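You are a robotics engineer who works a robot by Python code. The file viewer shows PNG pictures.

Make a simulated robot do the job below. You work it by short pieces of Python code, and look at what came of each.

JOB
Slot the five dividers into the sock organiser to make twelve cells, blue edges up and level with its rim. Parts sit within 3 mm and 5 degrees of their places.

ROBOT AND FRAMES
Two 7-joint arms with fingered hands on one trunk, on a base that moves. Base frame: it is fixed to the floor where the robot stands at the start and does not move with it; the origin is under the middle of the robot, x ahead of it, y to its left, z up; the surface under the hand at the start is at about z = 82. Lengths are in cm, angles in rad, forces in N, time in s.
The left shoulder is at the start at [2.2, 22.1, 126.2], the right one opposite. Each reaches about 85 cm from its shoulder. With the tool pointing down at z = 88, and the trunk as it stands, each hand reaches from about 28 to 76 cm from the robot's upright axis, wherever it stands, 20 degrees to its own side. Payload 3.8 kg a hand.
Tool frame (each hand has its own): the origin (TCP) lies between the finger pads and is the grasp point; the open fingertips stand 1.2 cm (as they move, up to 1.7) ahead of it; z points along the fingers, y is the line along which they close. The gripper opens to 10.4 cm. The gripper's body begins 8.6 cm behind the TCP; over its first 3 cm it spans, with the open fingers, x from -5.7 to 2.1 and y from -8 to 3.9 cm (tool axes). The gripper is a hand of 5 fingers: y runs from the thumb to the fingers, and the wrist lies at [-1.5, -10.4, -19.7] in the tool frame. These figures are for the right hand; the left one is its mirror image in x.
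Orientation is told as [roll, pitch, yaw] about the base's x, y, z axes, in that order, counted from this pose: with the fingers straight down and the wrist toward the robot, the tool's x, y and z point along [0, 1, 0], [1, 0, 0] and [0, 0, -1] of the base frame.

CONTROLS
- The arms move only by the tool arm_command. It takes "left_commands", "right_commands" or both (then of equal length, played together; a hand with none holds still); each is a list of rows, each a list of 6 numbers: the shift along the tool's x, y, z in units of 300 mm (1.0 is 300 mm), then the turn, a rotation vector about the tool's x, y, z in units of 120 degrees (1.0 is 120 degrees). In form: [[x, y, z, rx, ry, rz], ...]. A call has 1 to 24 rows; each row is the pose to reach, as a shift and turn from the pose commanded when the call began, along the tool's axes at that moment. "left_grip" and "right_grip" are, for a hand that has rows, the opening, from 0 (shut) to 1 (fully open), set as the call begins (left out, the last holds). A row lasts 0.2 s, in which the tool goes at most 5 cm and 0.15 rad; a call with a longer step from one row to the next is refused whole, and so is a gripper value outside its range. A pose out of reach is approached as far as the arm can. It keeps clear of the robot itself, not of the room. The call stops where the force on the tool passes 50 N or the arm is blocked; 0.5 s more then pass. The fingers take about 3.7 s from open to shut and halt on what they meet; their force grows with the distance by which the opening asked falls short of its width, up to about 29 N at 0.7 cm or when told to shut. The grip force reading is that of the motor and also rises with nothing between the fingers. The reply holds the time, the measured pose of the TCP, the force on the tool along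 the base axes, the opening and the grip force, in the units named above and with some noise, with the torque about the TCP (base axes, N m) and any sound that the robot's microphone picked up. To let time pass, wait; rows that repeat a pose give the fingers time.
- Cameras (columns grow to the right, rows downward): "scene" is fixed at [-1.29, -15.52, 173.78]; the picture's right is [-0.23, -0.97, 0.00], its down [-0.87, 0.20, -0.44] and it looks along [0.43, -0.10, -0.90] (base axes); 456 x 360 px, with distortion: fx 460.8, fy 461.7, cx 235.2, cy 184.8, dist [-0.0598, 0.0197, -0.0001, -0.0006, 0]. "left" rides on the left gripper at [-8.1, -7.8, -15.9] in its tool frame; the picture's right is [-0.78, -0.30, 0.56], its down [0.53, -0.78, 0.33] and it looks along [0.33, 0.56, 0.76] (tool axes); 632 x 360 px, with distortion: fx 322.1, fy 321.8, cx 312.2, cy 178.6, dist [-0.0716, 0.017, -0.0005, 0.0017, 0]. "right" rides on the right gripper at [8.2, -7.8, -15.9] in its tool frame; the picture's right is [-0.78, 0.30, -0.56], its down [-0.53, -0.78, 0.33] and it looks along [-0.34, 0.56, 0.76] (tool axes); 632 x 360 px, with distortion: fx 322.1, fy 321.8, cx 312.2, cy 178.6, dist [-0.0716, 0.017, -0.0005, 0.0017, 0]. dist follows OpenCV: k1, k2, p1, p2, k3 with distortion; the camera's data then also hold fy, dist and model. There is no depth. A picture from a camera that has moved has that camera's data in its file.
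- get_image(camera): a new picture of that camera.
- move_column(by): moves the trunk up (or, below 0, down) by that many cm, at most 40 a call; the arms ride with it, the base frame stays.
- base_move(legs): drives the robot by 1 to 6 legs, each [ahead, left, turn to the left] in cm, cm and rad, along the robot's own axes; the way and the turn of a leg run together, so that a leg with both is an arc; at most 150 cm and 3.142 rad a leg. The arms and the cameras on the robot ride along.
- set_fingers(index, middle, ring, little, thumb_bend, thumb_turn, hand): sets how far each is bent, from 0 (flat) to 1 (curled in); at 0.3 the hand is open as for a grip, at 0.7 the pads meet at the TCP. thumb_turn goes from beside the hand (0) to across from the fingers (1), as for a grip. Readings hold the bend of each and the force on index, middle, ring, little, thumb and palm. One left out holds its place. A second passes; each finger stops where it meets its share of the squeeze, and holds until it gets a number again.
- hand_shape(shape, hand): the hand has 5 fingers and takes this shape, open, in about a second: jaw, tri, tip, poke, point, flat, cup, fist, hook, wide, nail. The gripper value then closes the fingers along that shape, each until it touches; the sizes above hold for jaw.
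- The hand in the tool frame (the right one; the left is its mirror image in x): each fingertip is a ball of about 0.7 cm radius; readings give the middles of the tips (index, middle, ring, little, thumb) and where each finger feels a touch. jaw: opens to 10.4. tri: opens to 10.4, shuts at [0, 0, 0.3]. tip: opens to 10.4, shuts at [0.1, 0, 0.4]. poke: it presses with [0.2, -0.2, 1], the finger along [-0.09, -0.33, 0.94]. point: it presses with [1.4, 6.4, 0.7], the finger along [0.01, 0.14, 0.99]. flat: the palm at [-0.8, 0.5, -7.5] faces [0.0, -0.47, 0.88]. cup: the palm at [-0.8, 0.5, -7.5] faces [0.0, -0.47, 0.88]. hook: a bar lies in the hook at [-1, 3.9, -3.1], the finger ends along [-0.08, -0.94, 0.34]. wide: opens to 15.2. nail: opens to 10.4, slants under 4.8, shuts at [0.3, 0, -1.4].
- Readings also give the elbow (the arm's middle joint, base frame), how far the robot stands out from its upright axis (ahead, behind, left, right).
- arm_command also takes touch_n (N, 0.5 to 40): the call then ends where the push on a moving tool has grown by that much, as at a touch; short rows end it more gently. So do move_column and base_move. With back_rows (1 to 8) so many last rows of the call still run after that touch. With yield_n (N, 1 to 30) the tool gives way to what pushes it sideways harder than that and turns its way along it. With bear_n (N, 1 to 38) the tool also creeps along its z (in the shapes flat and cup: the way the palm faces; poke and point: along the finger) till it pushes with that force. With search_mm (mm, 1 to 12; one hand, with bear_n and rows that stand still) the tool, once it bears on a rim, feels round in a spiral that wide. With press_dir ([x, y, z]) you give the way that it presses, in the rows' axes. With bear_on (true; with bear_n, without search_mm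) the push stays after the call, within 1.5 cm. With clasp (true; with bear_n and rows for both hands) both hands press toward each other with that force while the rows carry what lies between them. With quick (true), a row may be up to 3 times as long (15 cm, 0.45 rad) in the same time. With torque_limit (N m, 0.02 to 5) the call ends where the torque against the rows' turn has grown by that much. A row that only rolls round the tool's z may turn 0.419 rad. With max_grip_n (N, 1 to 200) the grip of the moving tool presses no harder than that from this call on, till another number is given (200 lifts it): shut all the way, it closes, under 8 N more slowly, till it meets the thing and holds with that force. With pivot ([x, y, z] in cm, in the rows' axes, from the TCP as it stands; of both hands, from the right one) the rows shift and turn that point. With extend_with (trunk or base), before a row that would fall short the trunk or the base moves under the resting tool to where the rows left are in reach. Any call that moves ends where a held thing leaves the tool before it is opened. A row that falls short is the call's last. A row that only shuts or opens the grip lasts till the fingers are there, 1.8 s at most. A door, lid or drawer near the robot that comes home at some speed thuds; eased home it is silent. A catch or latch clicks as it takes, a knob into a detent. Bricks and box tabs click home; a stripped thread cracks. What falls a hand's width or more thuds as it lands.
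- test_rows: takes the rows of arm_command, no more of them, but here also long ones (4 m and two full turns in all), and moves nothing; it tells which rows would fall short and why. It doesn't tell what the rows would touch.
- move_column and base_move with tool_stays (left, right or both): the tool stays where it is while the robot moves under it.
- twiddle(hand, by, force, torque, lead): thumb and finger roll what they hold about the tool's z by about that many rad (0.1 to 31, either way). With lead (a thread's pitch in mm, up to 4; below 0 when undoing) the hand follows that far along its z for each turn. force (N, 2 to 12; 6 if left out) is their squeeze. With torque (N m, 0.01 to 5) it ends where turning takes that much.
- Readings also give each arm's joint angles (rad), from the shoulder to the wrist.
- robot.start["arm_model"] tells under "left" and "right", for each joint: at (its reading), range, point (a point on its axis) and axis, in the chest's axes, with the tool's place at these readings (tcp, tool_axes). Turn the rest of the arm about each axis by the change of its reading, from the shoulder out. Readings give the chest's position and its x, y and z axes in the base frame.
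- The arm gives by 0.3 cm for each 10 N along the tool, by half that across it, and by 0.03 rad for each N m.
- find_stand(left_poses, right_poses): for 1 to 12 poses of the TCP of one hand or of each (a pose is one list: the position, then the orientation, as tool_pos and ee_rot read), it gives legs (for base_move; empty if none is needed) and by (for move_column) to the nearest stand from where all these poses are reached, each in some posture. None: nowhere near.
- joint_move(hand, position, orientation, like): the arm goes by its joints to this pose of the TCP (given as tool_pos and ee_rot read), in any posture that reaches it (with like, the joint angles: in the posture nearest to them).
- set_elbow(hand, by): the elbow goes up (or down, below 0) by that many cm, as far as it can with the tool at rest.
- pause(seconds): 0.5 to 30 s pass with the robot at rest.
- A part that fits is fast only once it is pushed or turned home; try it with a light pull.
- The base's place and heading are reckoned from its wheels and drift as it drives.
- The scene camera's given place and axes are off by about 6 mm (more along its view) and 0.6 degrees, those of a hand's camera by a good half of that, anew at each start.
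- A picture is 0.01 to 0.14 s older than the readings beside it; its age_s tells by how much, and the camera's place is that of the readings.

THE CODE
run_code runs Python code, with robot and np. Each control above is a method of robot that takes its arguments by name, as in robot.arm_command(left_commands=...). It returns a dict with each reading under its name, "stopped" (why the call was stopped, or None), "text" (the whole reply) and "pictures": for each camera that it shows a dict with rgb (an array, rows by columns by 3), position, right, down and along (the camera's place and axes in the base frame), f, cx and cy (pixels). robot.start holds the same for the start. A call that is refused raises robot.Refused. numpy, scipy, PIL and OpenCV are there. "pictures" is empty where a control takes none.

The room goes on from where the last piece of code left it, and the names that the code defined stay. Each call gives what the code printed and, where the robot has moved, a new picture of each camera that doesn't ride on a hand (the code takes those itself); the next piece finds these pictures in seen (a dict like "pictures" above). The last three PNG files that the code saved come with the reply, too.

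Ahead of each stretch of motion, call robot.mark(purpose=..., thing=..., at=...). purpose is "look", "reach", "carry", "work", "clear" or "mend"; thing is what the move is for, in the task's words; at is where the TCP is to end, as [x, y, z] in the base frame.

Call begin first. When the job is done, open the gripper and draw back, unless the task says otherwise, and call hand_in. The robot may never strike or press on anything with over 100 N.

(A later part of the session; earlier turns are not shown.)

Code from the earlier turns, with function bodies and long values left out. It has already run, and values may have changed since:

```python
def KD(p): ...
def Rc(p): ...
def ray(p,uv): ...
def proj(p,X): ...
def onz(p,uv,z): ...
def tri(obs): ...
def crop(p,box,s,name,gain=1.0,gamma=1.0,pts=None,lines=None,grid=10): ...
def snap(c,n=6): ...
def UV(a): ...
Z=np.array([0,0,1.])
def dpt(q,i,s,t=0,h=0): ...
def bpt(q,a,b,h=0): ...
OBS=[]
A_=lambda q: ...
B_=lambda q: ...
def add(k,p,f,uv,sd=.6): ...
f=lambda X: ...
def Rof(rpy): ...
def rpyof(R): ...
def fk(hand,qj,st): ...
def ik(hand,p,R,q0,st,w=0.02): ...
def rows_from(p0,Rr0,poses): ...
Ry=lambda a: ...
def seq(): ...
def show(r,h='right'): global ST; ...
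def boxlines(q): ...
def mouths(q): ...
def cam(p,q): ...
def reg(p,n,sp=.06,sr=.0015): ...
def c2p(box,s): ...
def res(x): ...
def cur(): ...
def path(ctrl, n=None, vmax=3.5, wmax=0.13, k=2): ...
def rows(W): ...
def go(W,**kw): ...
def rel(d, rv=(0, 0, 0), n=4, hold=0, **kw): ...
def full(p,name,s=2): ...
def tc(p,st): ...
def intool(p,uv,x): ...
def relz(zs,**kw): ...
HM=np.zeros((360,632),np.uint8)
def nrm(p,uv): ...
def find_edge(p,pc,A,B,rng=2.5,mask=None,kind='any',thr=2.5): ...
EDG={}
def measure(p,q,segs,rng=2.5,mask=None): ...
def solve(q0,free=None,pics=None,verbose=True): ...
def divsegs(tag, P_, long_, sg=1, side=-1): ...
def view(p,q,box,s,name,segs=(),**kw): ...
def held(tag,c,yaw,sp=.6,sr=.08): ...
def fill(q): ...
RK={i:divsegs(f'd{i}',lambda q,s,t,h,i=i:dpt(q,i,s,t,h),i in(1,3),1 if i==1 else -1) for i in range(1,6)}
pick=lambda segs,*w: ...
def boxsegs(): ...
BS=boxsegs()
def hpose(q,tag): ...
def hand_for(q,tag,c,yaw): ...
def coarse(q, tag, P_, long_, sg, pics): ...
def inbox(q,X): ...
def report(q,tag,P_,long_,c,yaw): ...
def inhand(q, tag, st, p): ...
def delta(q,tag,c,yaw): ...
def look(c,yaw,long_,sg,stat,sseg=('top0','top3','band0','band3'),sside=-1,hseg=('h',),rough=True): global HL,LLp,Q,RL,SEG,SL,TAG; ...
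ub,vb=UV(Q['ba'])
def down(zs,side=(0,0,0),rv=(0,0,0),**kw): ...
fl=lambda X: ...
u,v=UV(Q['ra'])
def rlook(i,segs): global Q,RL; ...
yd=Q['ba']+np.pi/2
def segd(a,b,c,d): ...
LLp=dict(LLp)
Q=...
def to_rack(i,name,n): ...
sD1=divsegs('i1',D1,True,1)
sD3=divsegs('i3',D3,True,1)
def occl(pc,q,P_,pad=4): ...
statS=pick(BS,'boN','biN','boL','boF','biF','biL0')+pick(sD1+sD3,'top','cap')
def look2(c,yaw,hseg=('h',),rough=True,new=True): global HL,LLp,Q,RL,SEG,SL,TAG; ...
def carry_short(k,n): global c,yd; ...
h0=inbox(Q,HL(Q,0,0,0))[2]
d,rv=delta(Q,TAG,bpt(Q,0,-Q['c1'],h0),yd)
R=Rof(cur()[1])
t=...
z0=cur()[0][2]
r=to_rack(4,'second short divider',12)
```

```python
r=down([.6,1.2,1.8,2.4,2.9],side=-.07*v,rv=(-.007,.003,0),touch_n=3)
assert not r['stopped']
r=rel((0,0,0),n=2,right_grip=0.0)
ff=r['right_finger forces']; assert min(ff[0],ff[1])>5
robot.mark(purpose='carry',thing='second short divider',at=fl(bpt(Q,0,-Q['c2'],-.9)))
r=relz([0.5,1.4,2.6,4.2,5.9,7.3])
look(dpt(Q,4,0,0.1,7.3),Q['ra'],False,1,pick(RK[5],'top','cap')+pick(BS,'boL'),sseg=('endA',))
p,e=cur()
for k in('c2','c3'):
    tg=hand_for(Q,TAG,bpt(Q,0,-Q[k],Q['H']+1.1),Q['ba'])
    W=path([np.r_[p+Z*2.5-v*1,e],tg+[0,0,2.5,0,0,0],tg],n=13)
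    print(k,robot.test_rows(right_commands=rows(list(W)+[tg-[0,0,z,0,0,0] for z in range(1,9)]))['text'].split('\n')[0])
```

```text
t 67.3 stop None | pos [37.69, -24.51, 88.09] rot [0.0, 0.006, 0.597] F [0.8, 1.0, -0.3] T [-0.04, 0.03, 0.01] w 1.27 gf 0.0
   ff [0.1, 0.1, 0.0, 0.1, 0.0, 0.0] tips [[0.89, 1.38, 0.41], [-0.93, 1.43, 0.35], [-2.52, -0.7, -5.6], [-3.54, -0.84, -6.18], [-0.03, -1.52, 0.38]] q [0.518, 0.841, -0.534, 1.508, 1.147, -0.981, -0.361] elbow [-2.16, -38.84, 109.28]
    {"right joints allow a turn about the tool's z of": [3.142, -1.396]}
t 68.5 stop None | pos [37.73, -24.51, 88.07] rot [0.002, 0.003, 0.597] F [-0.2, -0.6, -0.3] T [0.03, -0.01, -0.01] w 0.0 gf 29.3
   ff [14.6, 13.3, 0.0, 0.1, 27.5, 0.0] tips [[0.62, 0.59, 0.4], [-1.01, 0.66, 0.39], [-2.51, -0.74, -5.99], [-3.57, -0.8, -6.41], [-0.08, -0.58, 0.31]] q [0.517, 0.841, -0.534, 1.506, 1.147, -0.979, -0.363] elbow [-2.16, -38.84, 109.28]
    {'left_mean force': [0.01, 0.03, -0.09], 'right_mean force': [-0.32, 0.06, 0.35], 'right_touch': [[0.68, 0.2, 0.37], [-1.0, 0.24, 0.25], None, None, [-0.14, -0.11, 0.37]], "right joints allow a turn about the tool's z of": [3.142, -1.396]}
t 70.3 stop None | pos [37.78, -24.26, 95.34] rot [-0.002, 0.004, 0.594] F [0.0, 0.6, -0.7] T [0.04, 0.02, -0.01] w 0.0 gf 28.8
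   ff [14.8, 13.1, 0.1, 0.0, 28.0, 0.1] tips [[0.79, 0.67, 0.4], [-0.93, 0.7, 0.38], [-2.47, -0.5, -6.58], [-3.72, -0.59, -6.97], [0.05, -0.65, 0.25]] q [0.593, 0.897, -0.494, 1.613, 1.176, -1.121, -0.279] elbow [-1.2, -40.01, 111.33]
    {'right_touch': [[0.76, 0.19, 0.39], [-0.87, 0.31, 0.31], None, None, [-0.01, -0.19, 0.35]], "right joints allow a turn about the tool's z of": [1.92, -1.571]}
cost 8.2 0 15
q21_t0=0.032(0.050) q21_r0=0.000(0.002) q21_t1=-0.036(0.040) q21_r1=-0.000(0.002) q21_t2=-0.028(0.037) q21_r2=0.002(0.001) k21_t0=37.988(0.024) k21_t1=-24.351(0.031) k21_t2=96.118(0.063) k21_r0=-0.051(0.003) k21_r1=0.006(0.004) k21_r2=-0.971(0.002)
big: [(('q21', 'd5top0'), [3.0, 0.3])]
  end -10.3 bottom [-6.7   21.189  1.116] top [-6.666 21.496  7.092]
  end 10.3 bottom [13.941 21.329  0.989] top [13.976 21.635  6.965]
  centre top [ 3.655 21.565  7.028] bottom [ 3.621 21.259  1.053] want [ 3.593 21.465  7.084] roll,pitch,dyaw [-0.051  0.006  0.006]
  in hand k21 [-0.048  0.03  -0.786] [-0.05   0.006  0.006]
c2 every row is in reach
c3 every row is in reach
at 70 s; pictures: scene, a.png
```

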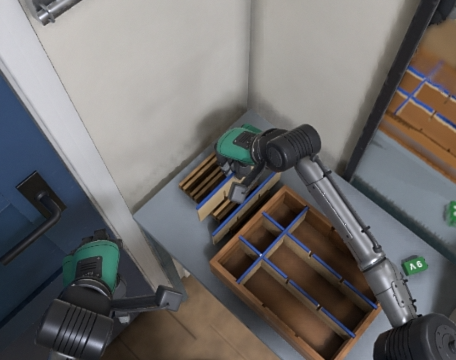

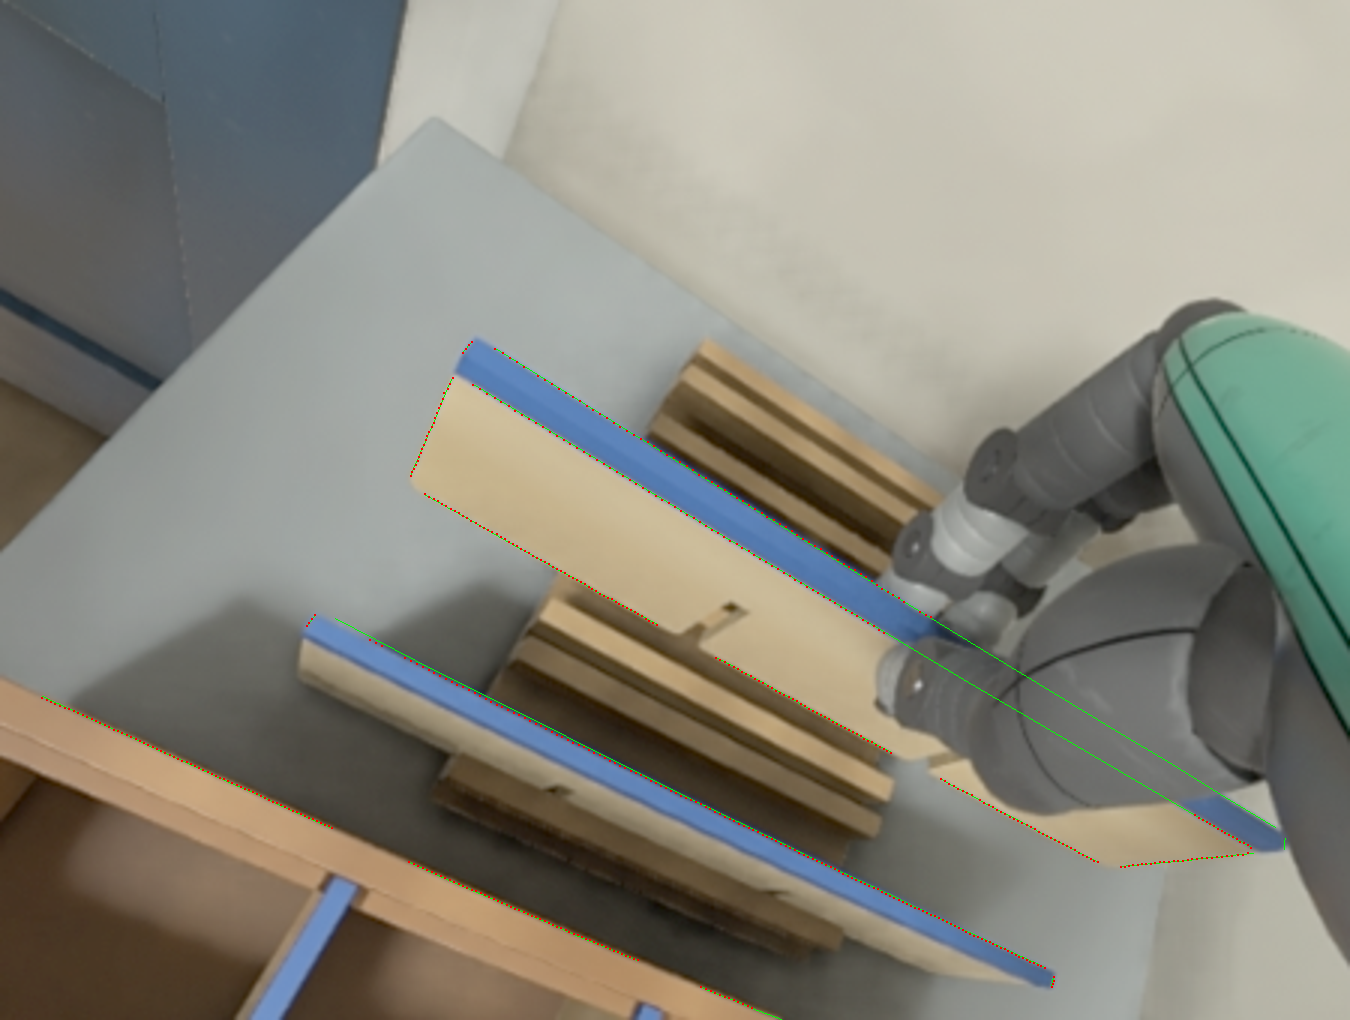

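```python
carry_short('c2',13)
```

```text
[ 19.146 -32.422  95.389  -0.008  -0.047   0.587]
t 73.2 stop None | pos [19.06, -32.68, 95.57] rot [-0.011, -0.044, 0.588] F [-0.4, 0.4, 0.0] T [0.01, 0.03, 0.01] w 0.0 gf 28.9
   ff [14.2, 13.2, 0.0, 0.0, 27.3, 0.1] tips [[0.79, 0.67, 0.4], [-0.93, 0.7, 0.38], [-2.47, -0.5, -6.58], [-3.72, -0.59, -6.97], [0.05, -0.65, 0.25]] q [0.361, 1.951, -0.915, 2.155, 2.155, -0.272, -0.744] elbow [-14.75, -45.92, 135.12]
    {'right_touch': [[0.78, 0.21, 0.37], [-0.89, 0.26, 0.27], None, None, [0.02, -0.17, 0.29]], "right joints allow a turn about the tool's z of": [0.698, -2.967]}
cost 2.5 0 27
q22_t0=0.049(0.046) q22_r0=-0.000(0.001) q22_t1=-0.064(0.030) q22_r1=0.000(0.002) q22_t2=0.058(0.016) q22_r2=0.000(0.001) k22_t0=19.259(0.025) k22_t1=-32.654(0.032) k22_t2=96.304(0.053) k22_r0=-0.016(0.003) k22_r1=-0.007(0.004) k22_r2=-0.967(0.002)
big: []
['boL0', 'biL0', 'boL1', 'boF1', 'biF1', 'boN0', 'biN0', 'boN1', 'biN1', 'boN3', 'biN3', 'i1top2', 'i3top0', 'i3cap00', 'i3cap01', 'i3top2', 'i3cap21', 'i3top3', 'i3cap30'] ['htop0', 'hband0', 'hcap00', 'hbotA', 'hbotB', 'hbotM', 'hendA', 'hendB']
  end -10.3 bottom [-10.207   1.192   1.154] top [-10.253   1.285   7.137]
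  end 10.3 bottom [10.433  1.412  1.308] top [10.388  1.505  7.291]
  centre top [0.067 1.395 7.214] bottom [0.113 1.302 1.231] want [-0.     1.511  7.084] roll,pitch,dyaw [-0.016 -0.007  0.011]
  in hand k22 [-0.037  0.029 -0.794] [-0.061  0.004  0.014]
  long dividers [3.414 0.    0.003] [-3.393 -0.017  0.046]
at 73 s; pictures: scene, a.png
```

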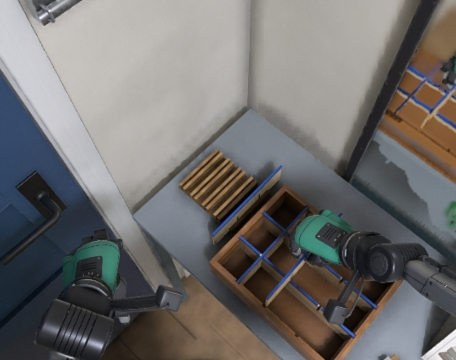

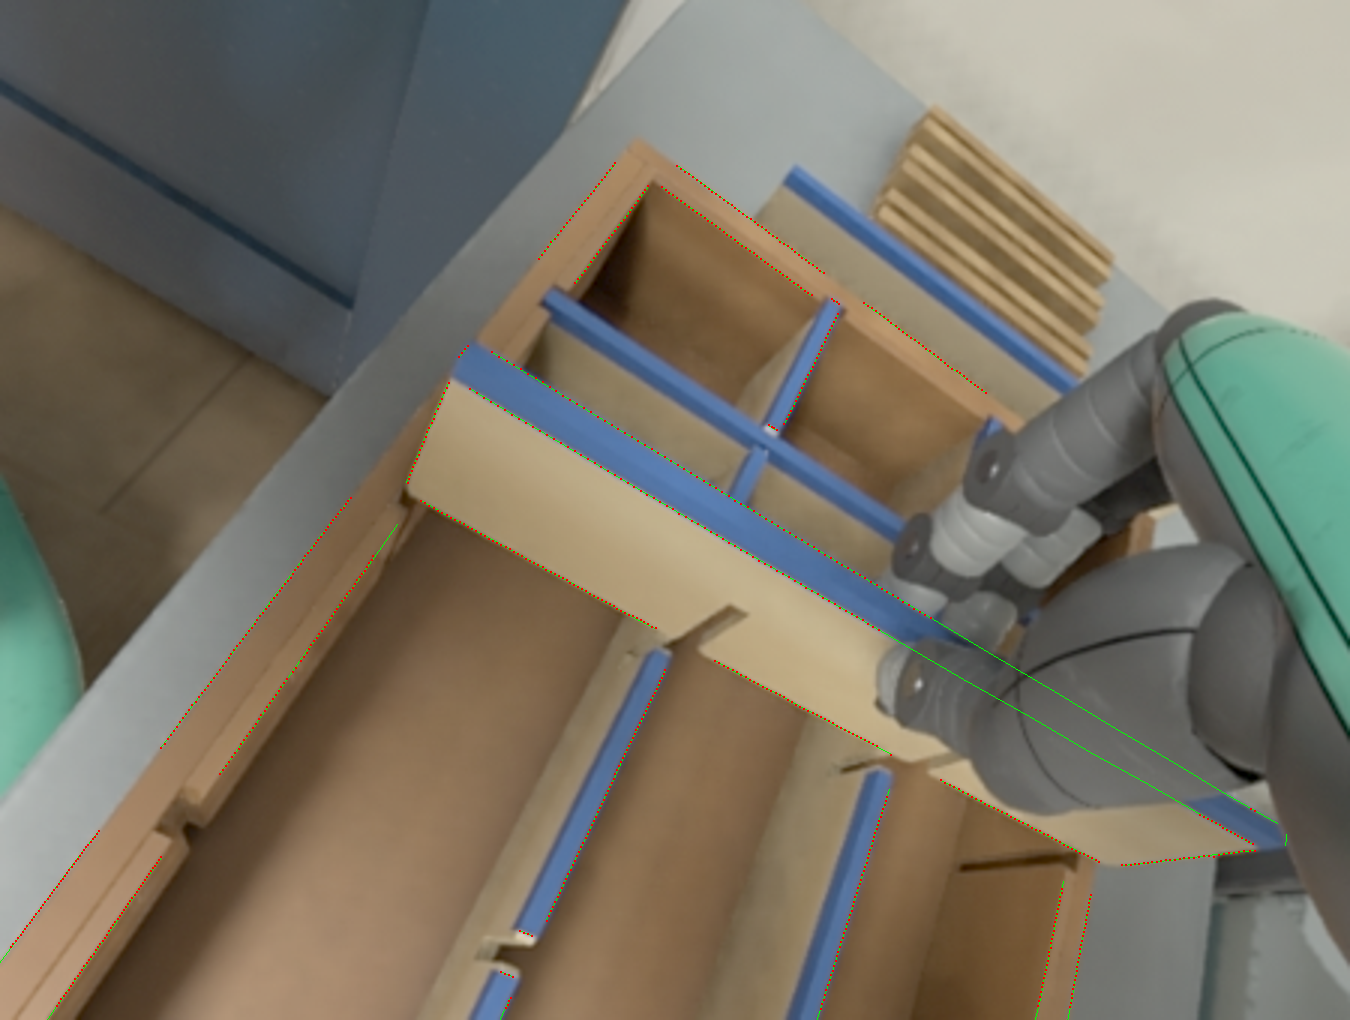

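```python
def insert(k):
    h0=inbox(Q,HL(Q,0,0,0))[2]
    d,rv=delta(Q,TAG,bpt(Q,0,-Q[k],h0),yd); print(d,rv); z0=cur()[0][2]
    zs=[.3,.6,.9,1.2,1.5,1.9,2.3,2.8,3.3,3.7,4.1,4.5,5,5.5,6,h0-.7,h0-.3,h0,h0+.2,h0+.4]
    r=down(zs,side=d,rv=rv,touch_n=4); left=h0-(z0-cur()[0][2]); print('top over rim by travel',left)
    look2(bpt(Q,0,-Q[k],left),yd,hseg=('top','band','cap','bot'),rough=left>1)
insert('c2')
```

```text
[ 0.065  0.134 -0.002] [ 0.015 -0.009 -0.011]
t 77.9 stop stopped in row 20 (right hand): the force on the tool changed by as much as was asked; the commanded pose now lies on the row's line, as far along as the tool got | pos [19.28, -32.41, 88.4] rot [-0.001, -0.061, 0.578] F [-0.3, -0.4, 1.2] T [0.01, -0.02, -0.01] w 0.0 gf 28.6
   ff [14.8, 13.5, 0.0, 0.1, 28.6, 0.0] tips [[0.79, 0.67, 0.4], [-0.93, 0.64, 0.34], [-2.47, -0.5, -6.58], [-3.72, -0.59, -6.97], [-0.04, -0.52, 0.28]] q [0.265, 1.763, -0.96, 2.039, 2.032, -0.171, -0.75] elbow [-12.77, -47.24, 129.71]
    {'right_touch': [[0.82, 0.15, 0.39], [-0.94, 0.28, 0.25], None, None, [-0.08, -0.16, 0.31]], "right joints allow a turn about the tool's z of": [0.0, -2.967], 'stopped in row 20 (right hand)': "the force on the tool changed by as much as was asked; the commanded pose now lies on the row's line, as far along as the tool got"}
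top over rim by travel 0.0439101136361586
cost 4.3 0 25
q23_t0=-0.010(0.026) q23_r0=-0.001(0.001) q23_t1=-0.154(0.019) q23_r1=-0.001(0.001) q23_t2=-0.010(0.011) q23_r2=0.001(0.001) k23_t0=19.229(0.132) k23_t1=-32.554(0.133) k23_t2=89.324(0.310) k23_r0=0.001(0.010) k23_r1=0.001(0.013) k23_r2=-0.977(0.007)
big: []
['boL0', 'biL0', 'boL1', 'boF1', 'biF1', 'boN0', 'biN0', 'boN1', 'biN1', 'boN2', 'biN2', 'boN3', 'biN3', 'i1top2', 'i3top0', 'i3cap00', 'i3cap01', 'i3top1', 'i3top2', 'i3cap21'] ['htop0', 'hband0', 'hcap00', 'hbotA', 'hbotM']
  end -10.3 bottom [-10.357   1.428  -5.744] top [-10.353   1.424   0.24 ]
  end 10.3 bottom [10.285  1.431 -5.756] top [10.289  1.427  0.228]
  centre top [-0.032  1.426  0.234] bottom [-0.036  1.429 -5.75 ] want [-0.     1.511  0.044] roll,pitch,dyaw [0.001 0.001 0.   ]
  in hand k23 [-0.082 -0.075 -1.017] [-0.06   0.003  0.013]
  long dividers [3.426 0.    0.015] [-3.399 -0.021  0.045]
at 78 s; pictures: scene, a.png
```

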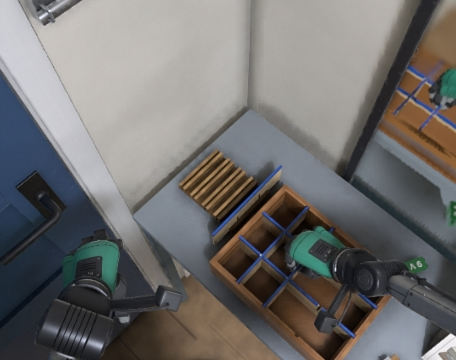

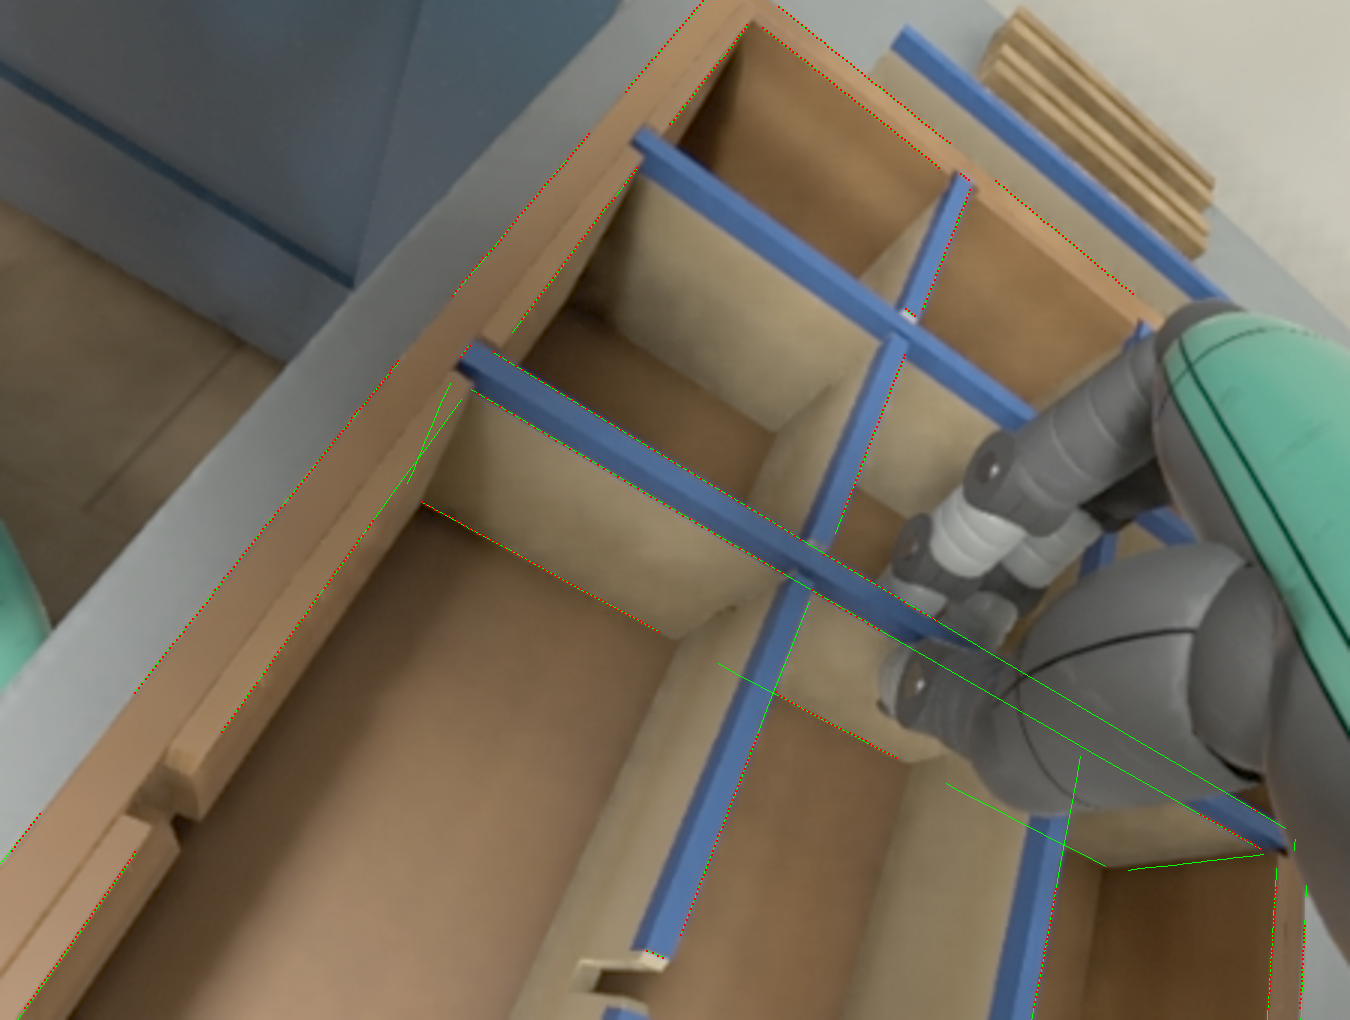

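```python
robot.mark(purpose='clear',thing='second short divider',at=fl(cur()[0]))
r=rel((0,0,0.15),n=1,hold=2,right_grip=0.13)
assert r['right_gripper_width']>1
r=to_rack(5,'third short divider',13)
pt,Rt=rlook(5,pick(RK[5],'top','cap','band')+pick(BS,'boL','boN3','biN3')+pick(sD1+sD3,'top0'))
```

```text
t 79.0 stop None | pos [19.07, -32.43, 88.47] rot [-0.001, -0.061, 0.58] F [-0.5, 0.2, -0.6] T [-0.02, -0.03, 0.01] w 1.36 gf 0.1
   ff [0.0, 0.1, 0.0, 0.1, 0.0, 0.0] tips [[0.84, 1.4, 0.44], [-0.94, 1.53, 0.35], [-2.54, -0.69, -6.1], [-3.63, -0.77, -6.73], [0.07, -1.42, 0.38]] q [0.265, 1.768, -0.958, 2.042, 2.03, -0.171, -0.747] elbow [-13.05, -47.06, 129.67]
    {'left_mean force': [-0.03, -0.04, -0.31], 'right_mean force': [0.14, 0.0, 0.31], "right joints allow a turn about the tool's z of": [0.0, -2.967]}
every row is in reach
t 82.2 stop None | pos [35.07, -26.2, 90.9] rot [-0.001, 0.003, 0.591] F [-0.6, 0.8, -0.6] T [0.0, 0.01, 0.04] w 1.46 gf 0.1
   ff [0.1, 0.0, 0.0, 0.0, 0.1, 0.0] tips [[0.93, 1.33, 0.4], [-0.94, 1.43, 0.44], [-2.5, -0.66, -5.55], [-3.53, -0.86, -6.19], [0.07, -1.42, 0.38]] q [0.454, 0.991, -0.503, 1.649, 1.227, -0.972, -0.309] elbow [-4.44, -41.73, 111.22]
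    {"right joints allow a turn about the tool's z of": [2.094, -2.443]}
cost 23.5 0 10
q24_t0=0.077(0.029) q24_r0=0.001(0.002) q24_t1=-0.022(0.033) q24_r1=0.000(0.001) q24_t2=0.018(0.021) q24_r2=0.001(0.001)
big: [(('q24', 'd5top0'), [3.2, 0.4]), (('q24', 'd5band0'), [3.4, -0.5])]
tool by camera [ 35.197 -26.182  90.958] [-0.    -0.001  0.591]
[array([10.05, -0.29,  2.08]), array([ 0.05 , -0.268,  2.085]), array([-9.95 , -0.245,  2.09 ])]
at 82 s; pictures: scene, a.png
```

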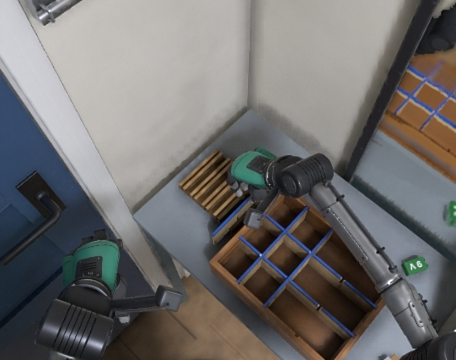

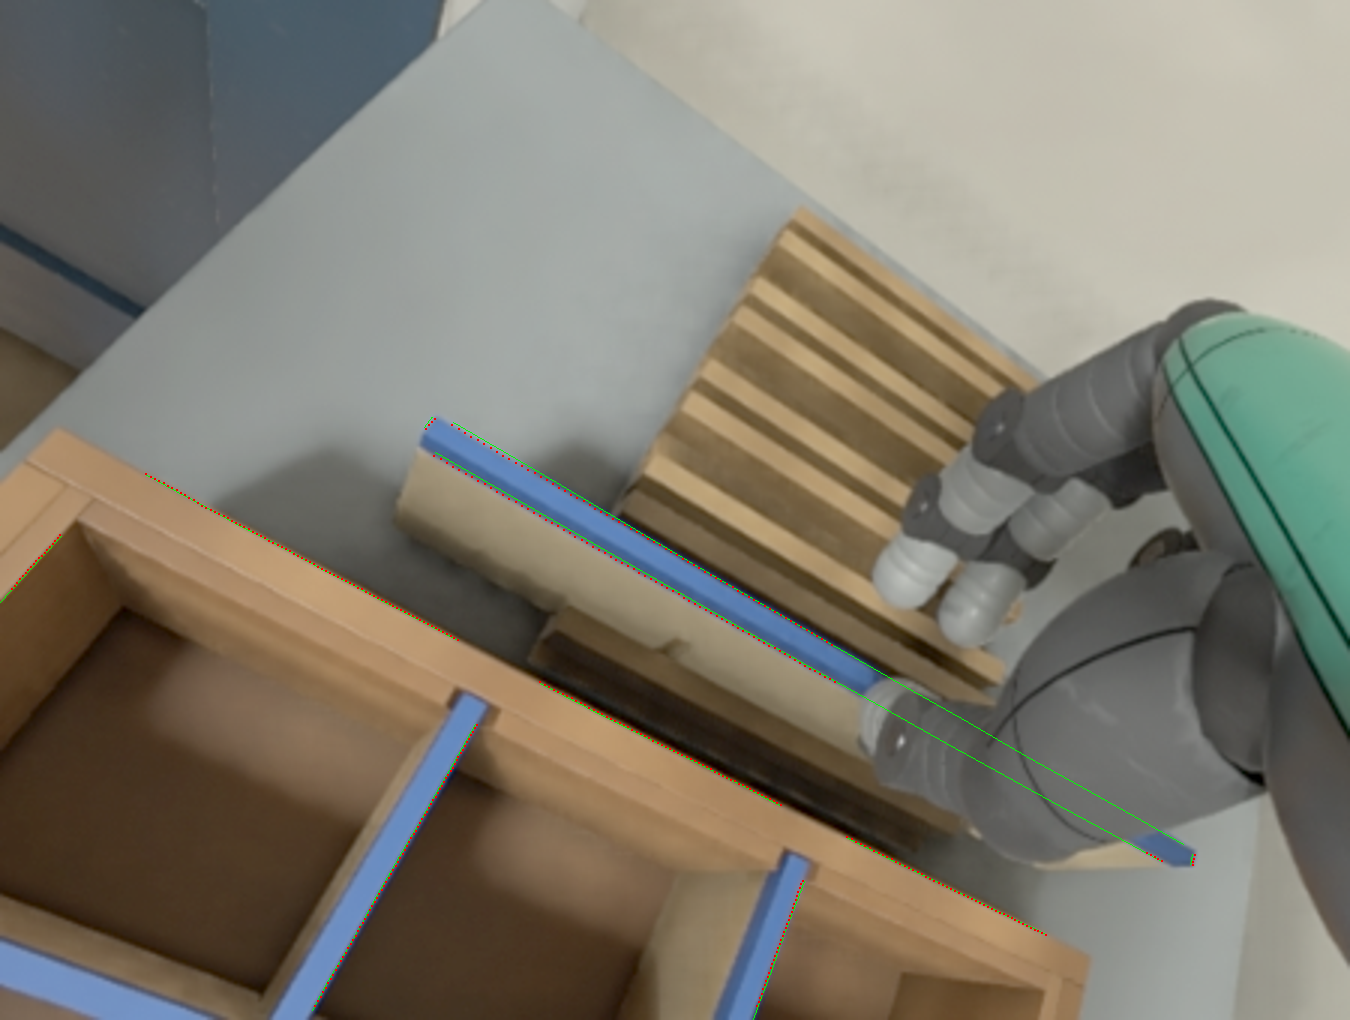

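```python
r=down([.6,1.2,1.8,2.4,2.9],side=-.18*v,touch_n=3)
assert not r['stopped']
r=rel((0,0,0),n=2,right_grip=0.0)
ff=r['right_finger forces']; assert min(ff[0],ff[1])>5
robot.mark(purpose='carry',thing='third short divider',at=fl(bpt(Q,0,-Q['c3'],-.9)))
r=relz([0.5,1.4,2.6,4.2,5.9,7.3])
look(dpt(Q,5,0,0.1,7.3),Q['ra'],False,1,pick(BS,'boL','boN3','biN3')+pick(sD1+sD3,'top0'),sseg=('endA',))
```

```text
t 83.9 stop None | pos [34.89, -26.39, 88.01] rot [0.001, 0.003, 0.591] F [-0.3, 0.2, -0.6] T [0.01, 0.0, -0.03] w 1.46 gf 0.1
   ff [0.0, 0.1, 0.0, 0.0, 0.1, 0.1] tips [[0.93, 1.33, 0.4], [-0.94, 1.43, 0.44], [-2.5, -0.66, -5.55], [-3.53, -0.86, -6.19], [0.07, -1.42, 0.38]] q [0.422, 0.963, -0.518, 1.602, 1.216, -0.918, -0.351] elbow [-4.65, -40.98, 110.57]
    {"right joints allow a turn about the tool's z of": [2.269, -1.745]}
t 85.7 stop None | pos [34.92, -26.4, 88.0] rot [-0.001, 0.002, 0.591] F [-0.3, -0.2, 0.9] T [0.02, -0.05, -0.02] w 0.0 gf 29.3
   ff [14.6, 12.8, 0.0, 0.1, 27.0, 0.1] tips [[0.87, 0.62, 0.29], [-0.8, 0.49, 0.25], [-2.52, -0.72, -6.31], [-3.67, -0.75, -6.74], [0.06, -0.63, 0.25]] q [0.422, 0.963, -0.517, 1.602, 1.216, -0.918, -0.353] elbow [-4.65, -40.98, 110.57]
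    {'left_mean force': [0.08, 0.09, 0.12], 'right_mean force': [0.08, -0.05, 0.28], 'right_touch': [[0.73, 0.25, 0.32], [-0.83, 0.19, 0.29], None, None, [0.1, -0.23, 0.16]], "right joints allow a turn about the tool's z of": [2.269, -1.745]}
t 87.5 stop None | pos [34.69, -26.27, 95.32] rot [-0.001, 0.003, 0.591] F [-0.1, 0.9, -1.1] T [-0.04, -0.01, 0.0] w 0.0 gf 29.1
   ff [14.5, 14.9, 0.0, 0.1, 29.2, 0.0] tips [[1.22, 0.51, 0.31], [-0.86, 0.66, 0.37], [-2.43, -0.49, -6.46], [-3.71, -0.55, -6.97], [0.06, -0.63, 0.17]] q [0.48, 1.042, -0.461, 1.719, 1.264, -1.047, -0.267] elbow [-4.65, -42.64, 112.91]
    {'right_touch': [[1.25, 0.19, 0.29], [-0.83, 0.39, 0.25], None, None, [0.23, -0.17, 0.35]], "right joints allow a turn about the tool's z of": [1.92, -2.618]}
cost 20.9 0 13
q25_t0=0.006(0.037) q25_r0=0.000(0.002) q25_t1=-0.136(0.040) q25_r1=0.001(0.002) q25_t2=-0.116(0.031) q25_r2=0.001(0.001) k25_t0=34.499(0.045) k25_t1=-26.538(0.063) k25_t2=96.868(0.138) k25_r0=0.058(0.006) k25_r1=0.015(0.011) k25_r2=-0.928(0.005)
big: [(('q25', 'hbotM'), [0.8, -2.1]), (('q25', 'hendB'), [2.3, -2.4])]
  end -10.3 bottom [-6.893 17.279  1.956] top [-6.789 16.938  7.929]
  end 10.3 bottom [13.721 18.303  1.654] top [13.825 17.962  7.627]
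  centre top [ 3.518 17.45   7.778] bottom [ 3.414 17.791  1.805] want [ 3.563 18.062  7.084] roll,pitch,dyaw [0.058 0.015 0.049]
  in hand k25 [ 0.137 -0.31  -1.644] [0.057 0.016 0.052]
at 87 s; pictures: scene, a.png
```

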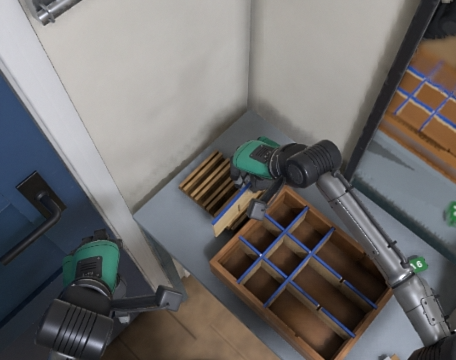

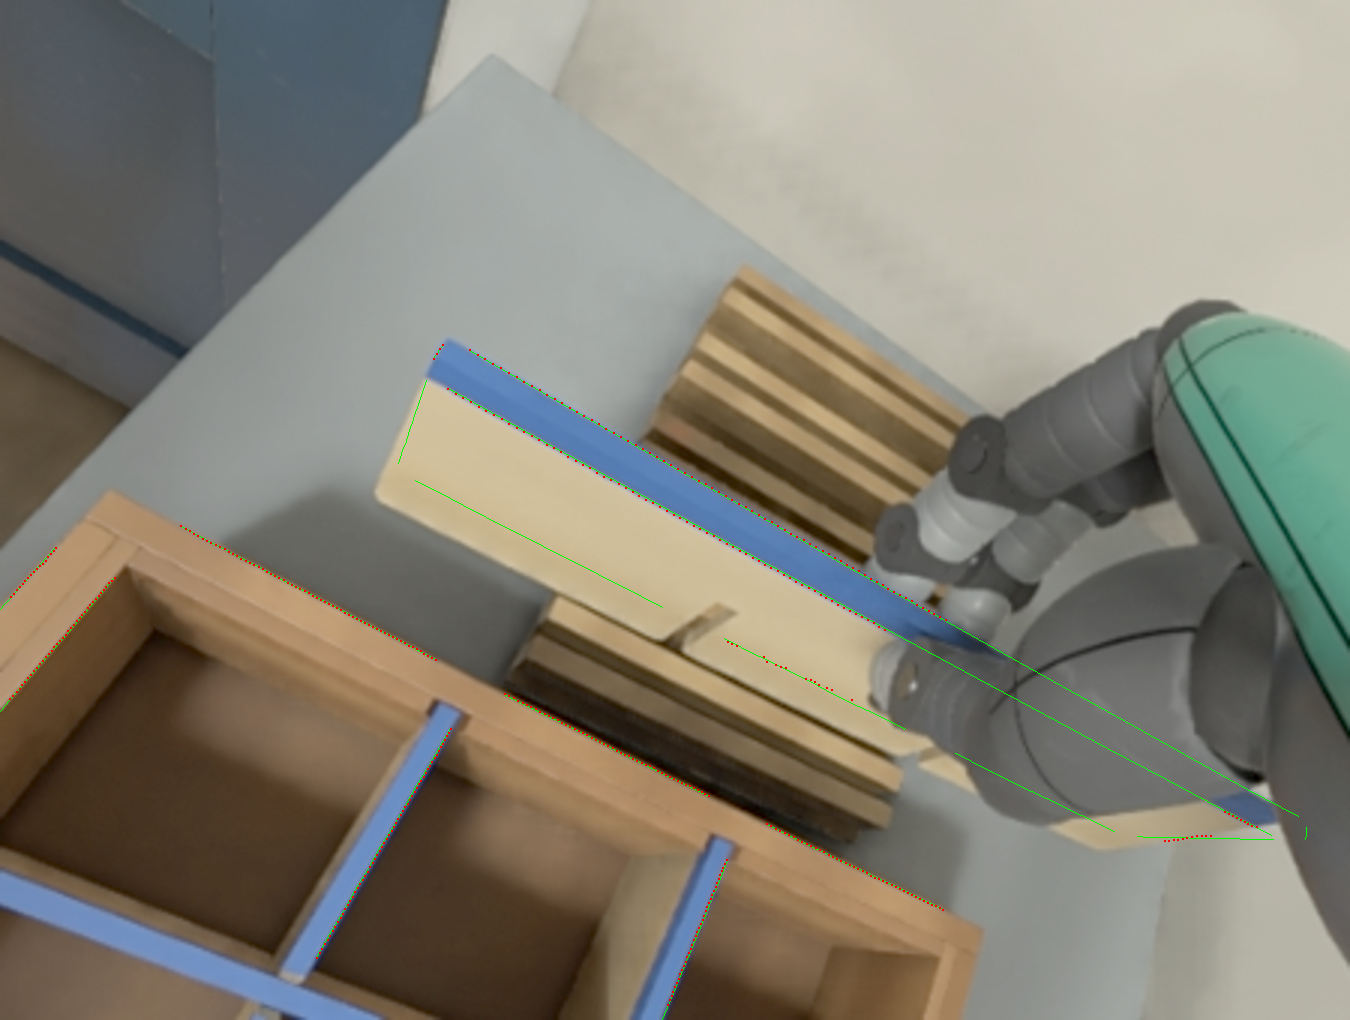

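```python
def refit(pts):
    global Q
    g=c2p((0,20),3); n0=len(OBS); P_=HL
    for k in [k for k in EDG if k[0] in(RL['id'],SL['id']) and k[1][0]=='h']: del EDG[k]
    add('a',RL,lambda q:P_(q,-q['LS']/2,q['T']/2),g(*pts[0]),1); add('b',RL,lambda q:P_(q,-q['LS']/2,-q['T']/2,-q['H']),g(*pts[1]),1); add('c',RL,lambda q:P_(q,q['LS']/2,-q['T']/2,-q['H']),g(*pts[2]),1)
    measure(RL,Q,pick(SEG,'top','band'),2,HM)
    Q=solve(Q,[TAG,RL['id']],[RL],False); del OBS[n0:]
    for rng in (3,1.5):
        g2=measure(RL,Q,SEG,rng,HM); Q=solve(Q,[TAG,RL['id']],[RL],rng==1.5)
    print(g2); report(Q,TAG,HL,False,[0,0],Q['ba']); inhand(Q,TAG,ST,RL); view(RL,Q,(0,20,450,360),3,'a.png',SEG,grid=0,gamma=.6)
refit([(446,338),(372,498),(1102,852)])
```

```text
cost 8.1 0 15
q25_t0=0.005(0.037) q25_r0=0.000(0.002) q25_t1=-0.132(0.040) q25_r1=0.001(0.002) q25_t2=-0.119(0.031) q25_r2=0.001(0.001) k25_t0=34.745(0.022) k25_t1=-26.267(0.032) k25_t2=96.224(0.061) k25_r0=-0.089(0.003) k25_r1=0.029(0.004) k25_r2=-0.921(0.002)
big: []
['htop0', 'hband0', 'hcap00', 'hbotA', 'hbotB', 'hbotM', 'hendA', 'hendB']
  end -10.3 bottom [-7.012 16.686  1.474] top [-6.869 17.224  7.432]
  end 10.3 bottom [13.589 17.847  0.878] top [13.731 18.386  6.836]
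  centre top [ 3.431 17.805  7.134] bottom [ 3.289 17.266  1.176] want [0 0] roll,pitch,dyaw [-0.089  0.029  0.056]
  in hand k25 [ 0.227  0.046 -0.997] [-0.089  0.031  0.058]
at 87 s; pictures: a.png
```

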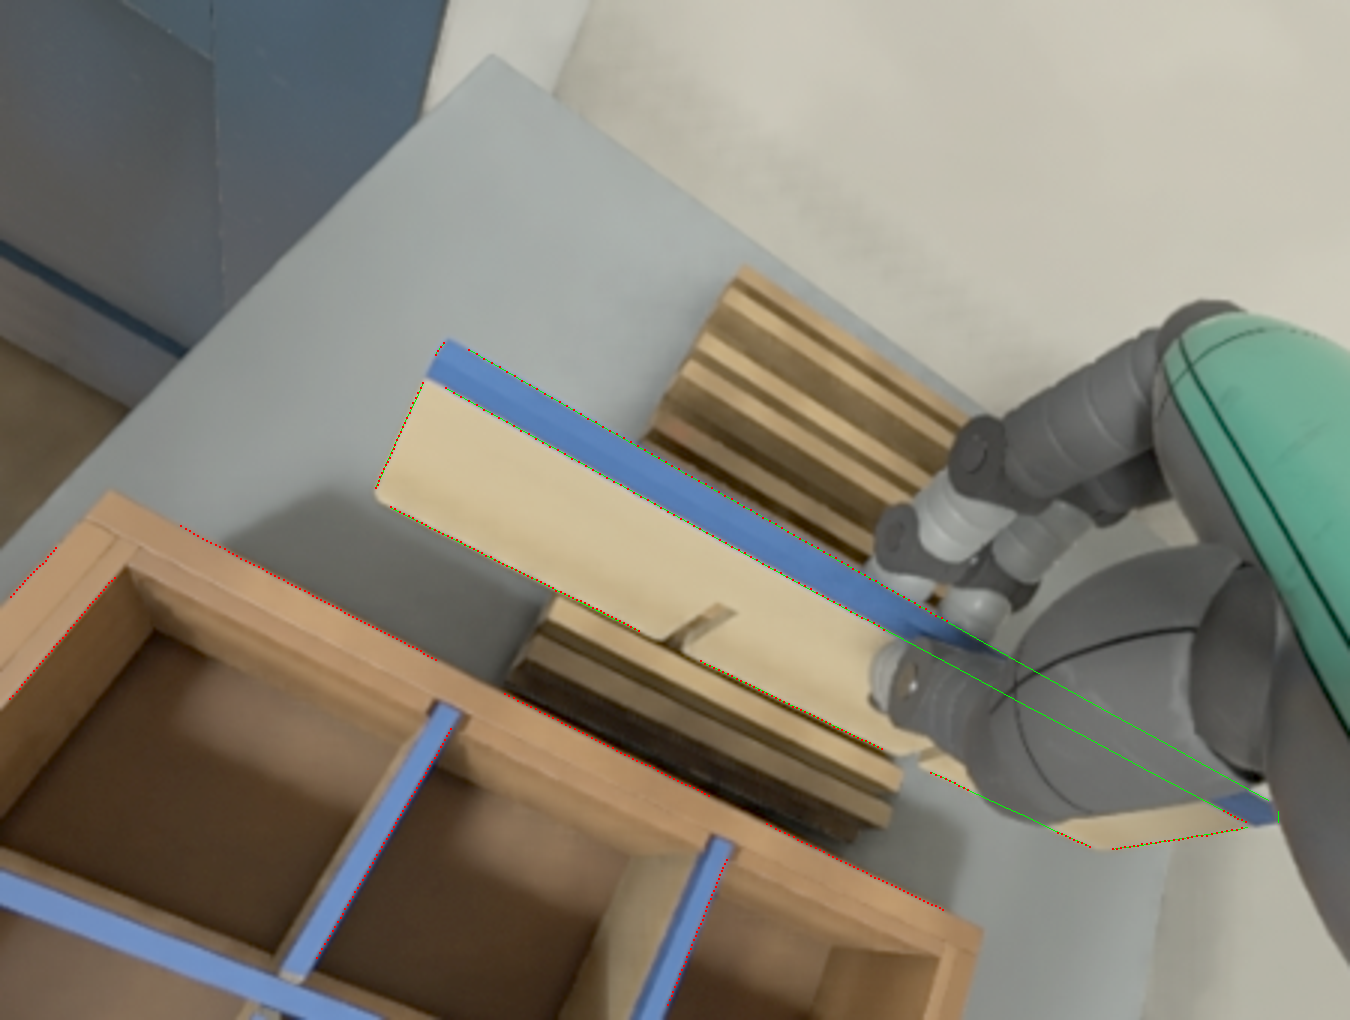

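```python
p,e=cur(); tg=hand_for(Q,TAG,bpt(Q,0,-Q['c3'],Q['H']+1.1),Q['ba'])
W=path([np.r_[p+Z*2.5-v*1,e],tg+[0,0,2.5,0,0,0],tg],n=14)
t=robot.test_rows(right_commands=rows(list(W)+[tg-[0,0,z,0,0,0] for z in range(1,9)]))['text'].split('\n')[0]; print(t); assert t.startswith('every')
statS=statS+pick(BS,'boR0','biR0')
carry_short('c3',14)
```

```text
every row is in reach
[ 13.127 -36.701  95.269  -0.025  -0.087   0.534]
t 90.6 stop None | pos [13.44, -36.85, 95.2] rot [-0.021, -0.09, 0.537] F [1.1, -0.1, 0.1] T [-0.01, 0.0, -0.01] w 0.0 gf 28.6
   ff [13.0, 13.9, 0.1, 0.0, 26.8, 0.0] tips [[0.93, 0.61, 0.42], [-0.89, 0.67, 0.44], [-2.43, -0.49, -6.46], [-3.71, -0.55, -6.97], [0.0, -0.57, 0.2]] q [0.855, 2.086, -1.475, 2.201, 2.419, -0.307, -1.175] elbow [-22.26, -45.05, 134.46]
    {'right_touch': [[0.87, 0.26, 0.29], [-0.95, 0.27, 0.35], None, None, [-0.01, -0.13, 0.3]], "right joints allow a turn about the tool's z of": [0.873, -2.967]}
cost 15.1 0 32
q26_t0=-0.037(0.040) q26_r0=-0.000(0.001) q26_t1=-0.146(0.021) q26_r1=-0.002(0.001) q26_t2=0.116(0.009) q26_r2=-0.001(0.001) k26_t0=13.500(0.023) k26_t1=-36.684(0.030) k26_t2=96.146(0.050) k26_r0=-0.018(0.003) k26_r1=-0.021(0.004) k26_r2=-1.019(0.002)
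big: []
['boL0', 'biL0', 'boL1', 'boL2', 'boF0', 'biF0', 'boN0', 'biN0', 'boN1', 'biN1', 'boN2', 'biN2', 'boN3', 'biN3', 'i1top0', 'i1cap00', 'i1top3', 'i3top0', 'i3cap00', 'i3top1', 'i3top2', 'i3top3', 'boR0', 'biR0'] ['htop0', 'hband0', 'hcap00', 'hbotA', 'hbotB', 'hbotM', 'hendA', 'hendB']
  end -10.3 bottom [-10.     -5.321   0.857] top [-10.121  -5.206   6.838]
  end 10.3 bottom [10.62  -6.174  1.292] top [10.499 -6.059  7.274]
  centre top [ 0.189 -5.633  7.056] bottom [ 0.31  -5.747  1.074] want [-0.    -5.987  7.084] roll,pitch,dyaw [-0.018 -0.021 -0.041]
  in hand k26 [ 0.093  0.095 -0.98 ] [-0.107  0.001  0.017]
  long dividers [3.401 0.005 0.003] [-3.407  0.009  0.012]
at 91 s; pictures: scene, a.png
```

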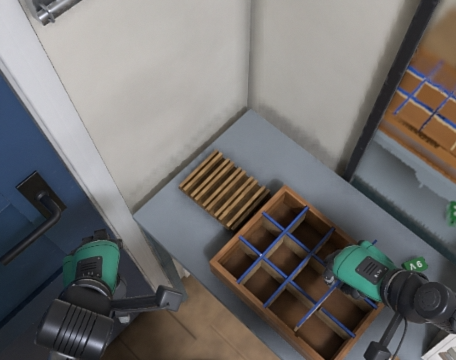

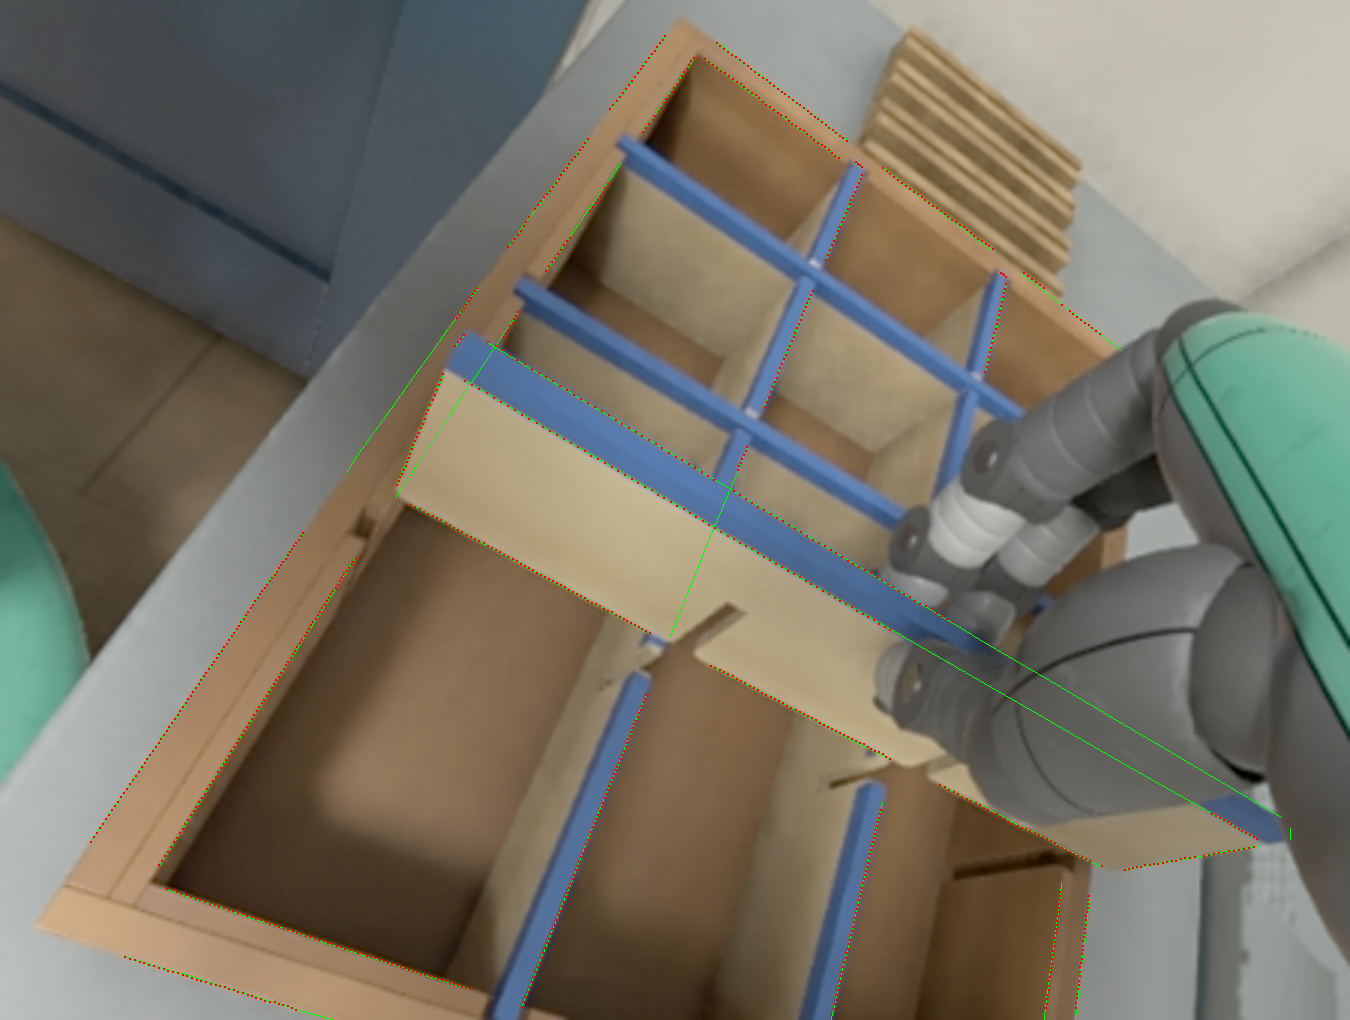

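```python
c=bpt(Q,0,-Q['c3'],Q['H']+.6)
d,rv=delta(Q,TAG,c,yd); print(d,rv)
r=rel(d,rv,n=3)
look2(c,yd)
```

```text
[-0.389 -0.017 -0.476] [ 0.028 -0.004  0.042]
t 91.5 stop None | pos [13.08, -36.89, 94.76] rot [0.002, -0.108, 0.571] F [-0.3, 0.4, -0.2] T [-0.01, -0.01, 0.03] w 0.0 gf 28.8
   ff [13.2, 13.6, 0.0, 0.0, 26.6, 0.2] tips [[0.93, 0.61, 0.42], [-0.85, 0.59, 0.42], [-2.43, -0.49, -6.46], [-3.71, -0.55, -6.97], [0.15, -0.61, 0.27]] q [0.951, 2.075, -1.562, 2.168, 2.471, -0.374, -1.274] elbow [-22.83, -45.06, 133.18]
    {'right_touch': [[0.88, 0.2, 0.33], [-0.91, 0.29, 0.24], None, None, [0.13, -0.2, 0.34]], "right joints allow a turn about the tool's z of": [0.873, -2.967]}
cost 17.5 0 33
q27_t0=-0.028(0.040) q27_r0=-0.001(0.001) q27_t1=-0.209(0.020) q27_r1=-0.002(0.001) q27_t2=0.154(0.010) q27_r2=-0.001(0.001) k27_t0=13.027(0.022) k27_t1=-36.759(0.033) k27_t2=95.704(0.048) k27_r0=0.005(0.003) k27_r1=-0.004(0.004) k27_r2=-1.007(0.002)
big: [(('q27', 'boL1'), [-2.6, -3.4])]
['boL0', 'biL0', 'boL1', 'boL2', 'boF0', 'biF0', 'boN0', 'biN0', 'boN1', 'biN1', 'boN2', 'biN2', 'boN3', 'biN3', 'i1top0', 'i1cap00', 'i1top3', 'i3top0', 'i3cap00', 'i3top1', 'i3cap11', 'i3top2', 'i3top3', 'boR0', 'biR0'] ['htop0', 'hband0', 'hcap00', 'hbotA', 'hbotB', 'hbotM', 'hendA', 'hendB']
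  end -10.3 bottom [-10.306  -5.737   0.591] top [-10.33   -5.764   6.575]
  end 10.3 bottom [10.327 -6.344  0.669] top [10.303 -6.371  6.653]
  centre top [-0.013 -6.067  6.614] bottom [ 0.01  -6.041  0.63 ] want [-0.    -5.987  6.584] roll,pitch,dyaw [ 0.005 -0.004 -0.029]
  in hand k27 [ 0.118  0.076 -0.984] [-0.104 -0.005 -0.007]
  long dividers [3.398 0.012 0.01 ] [-3.405  0.029  0.018]
at 92 s; pictures: scene, a.png
```

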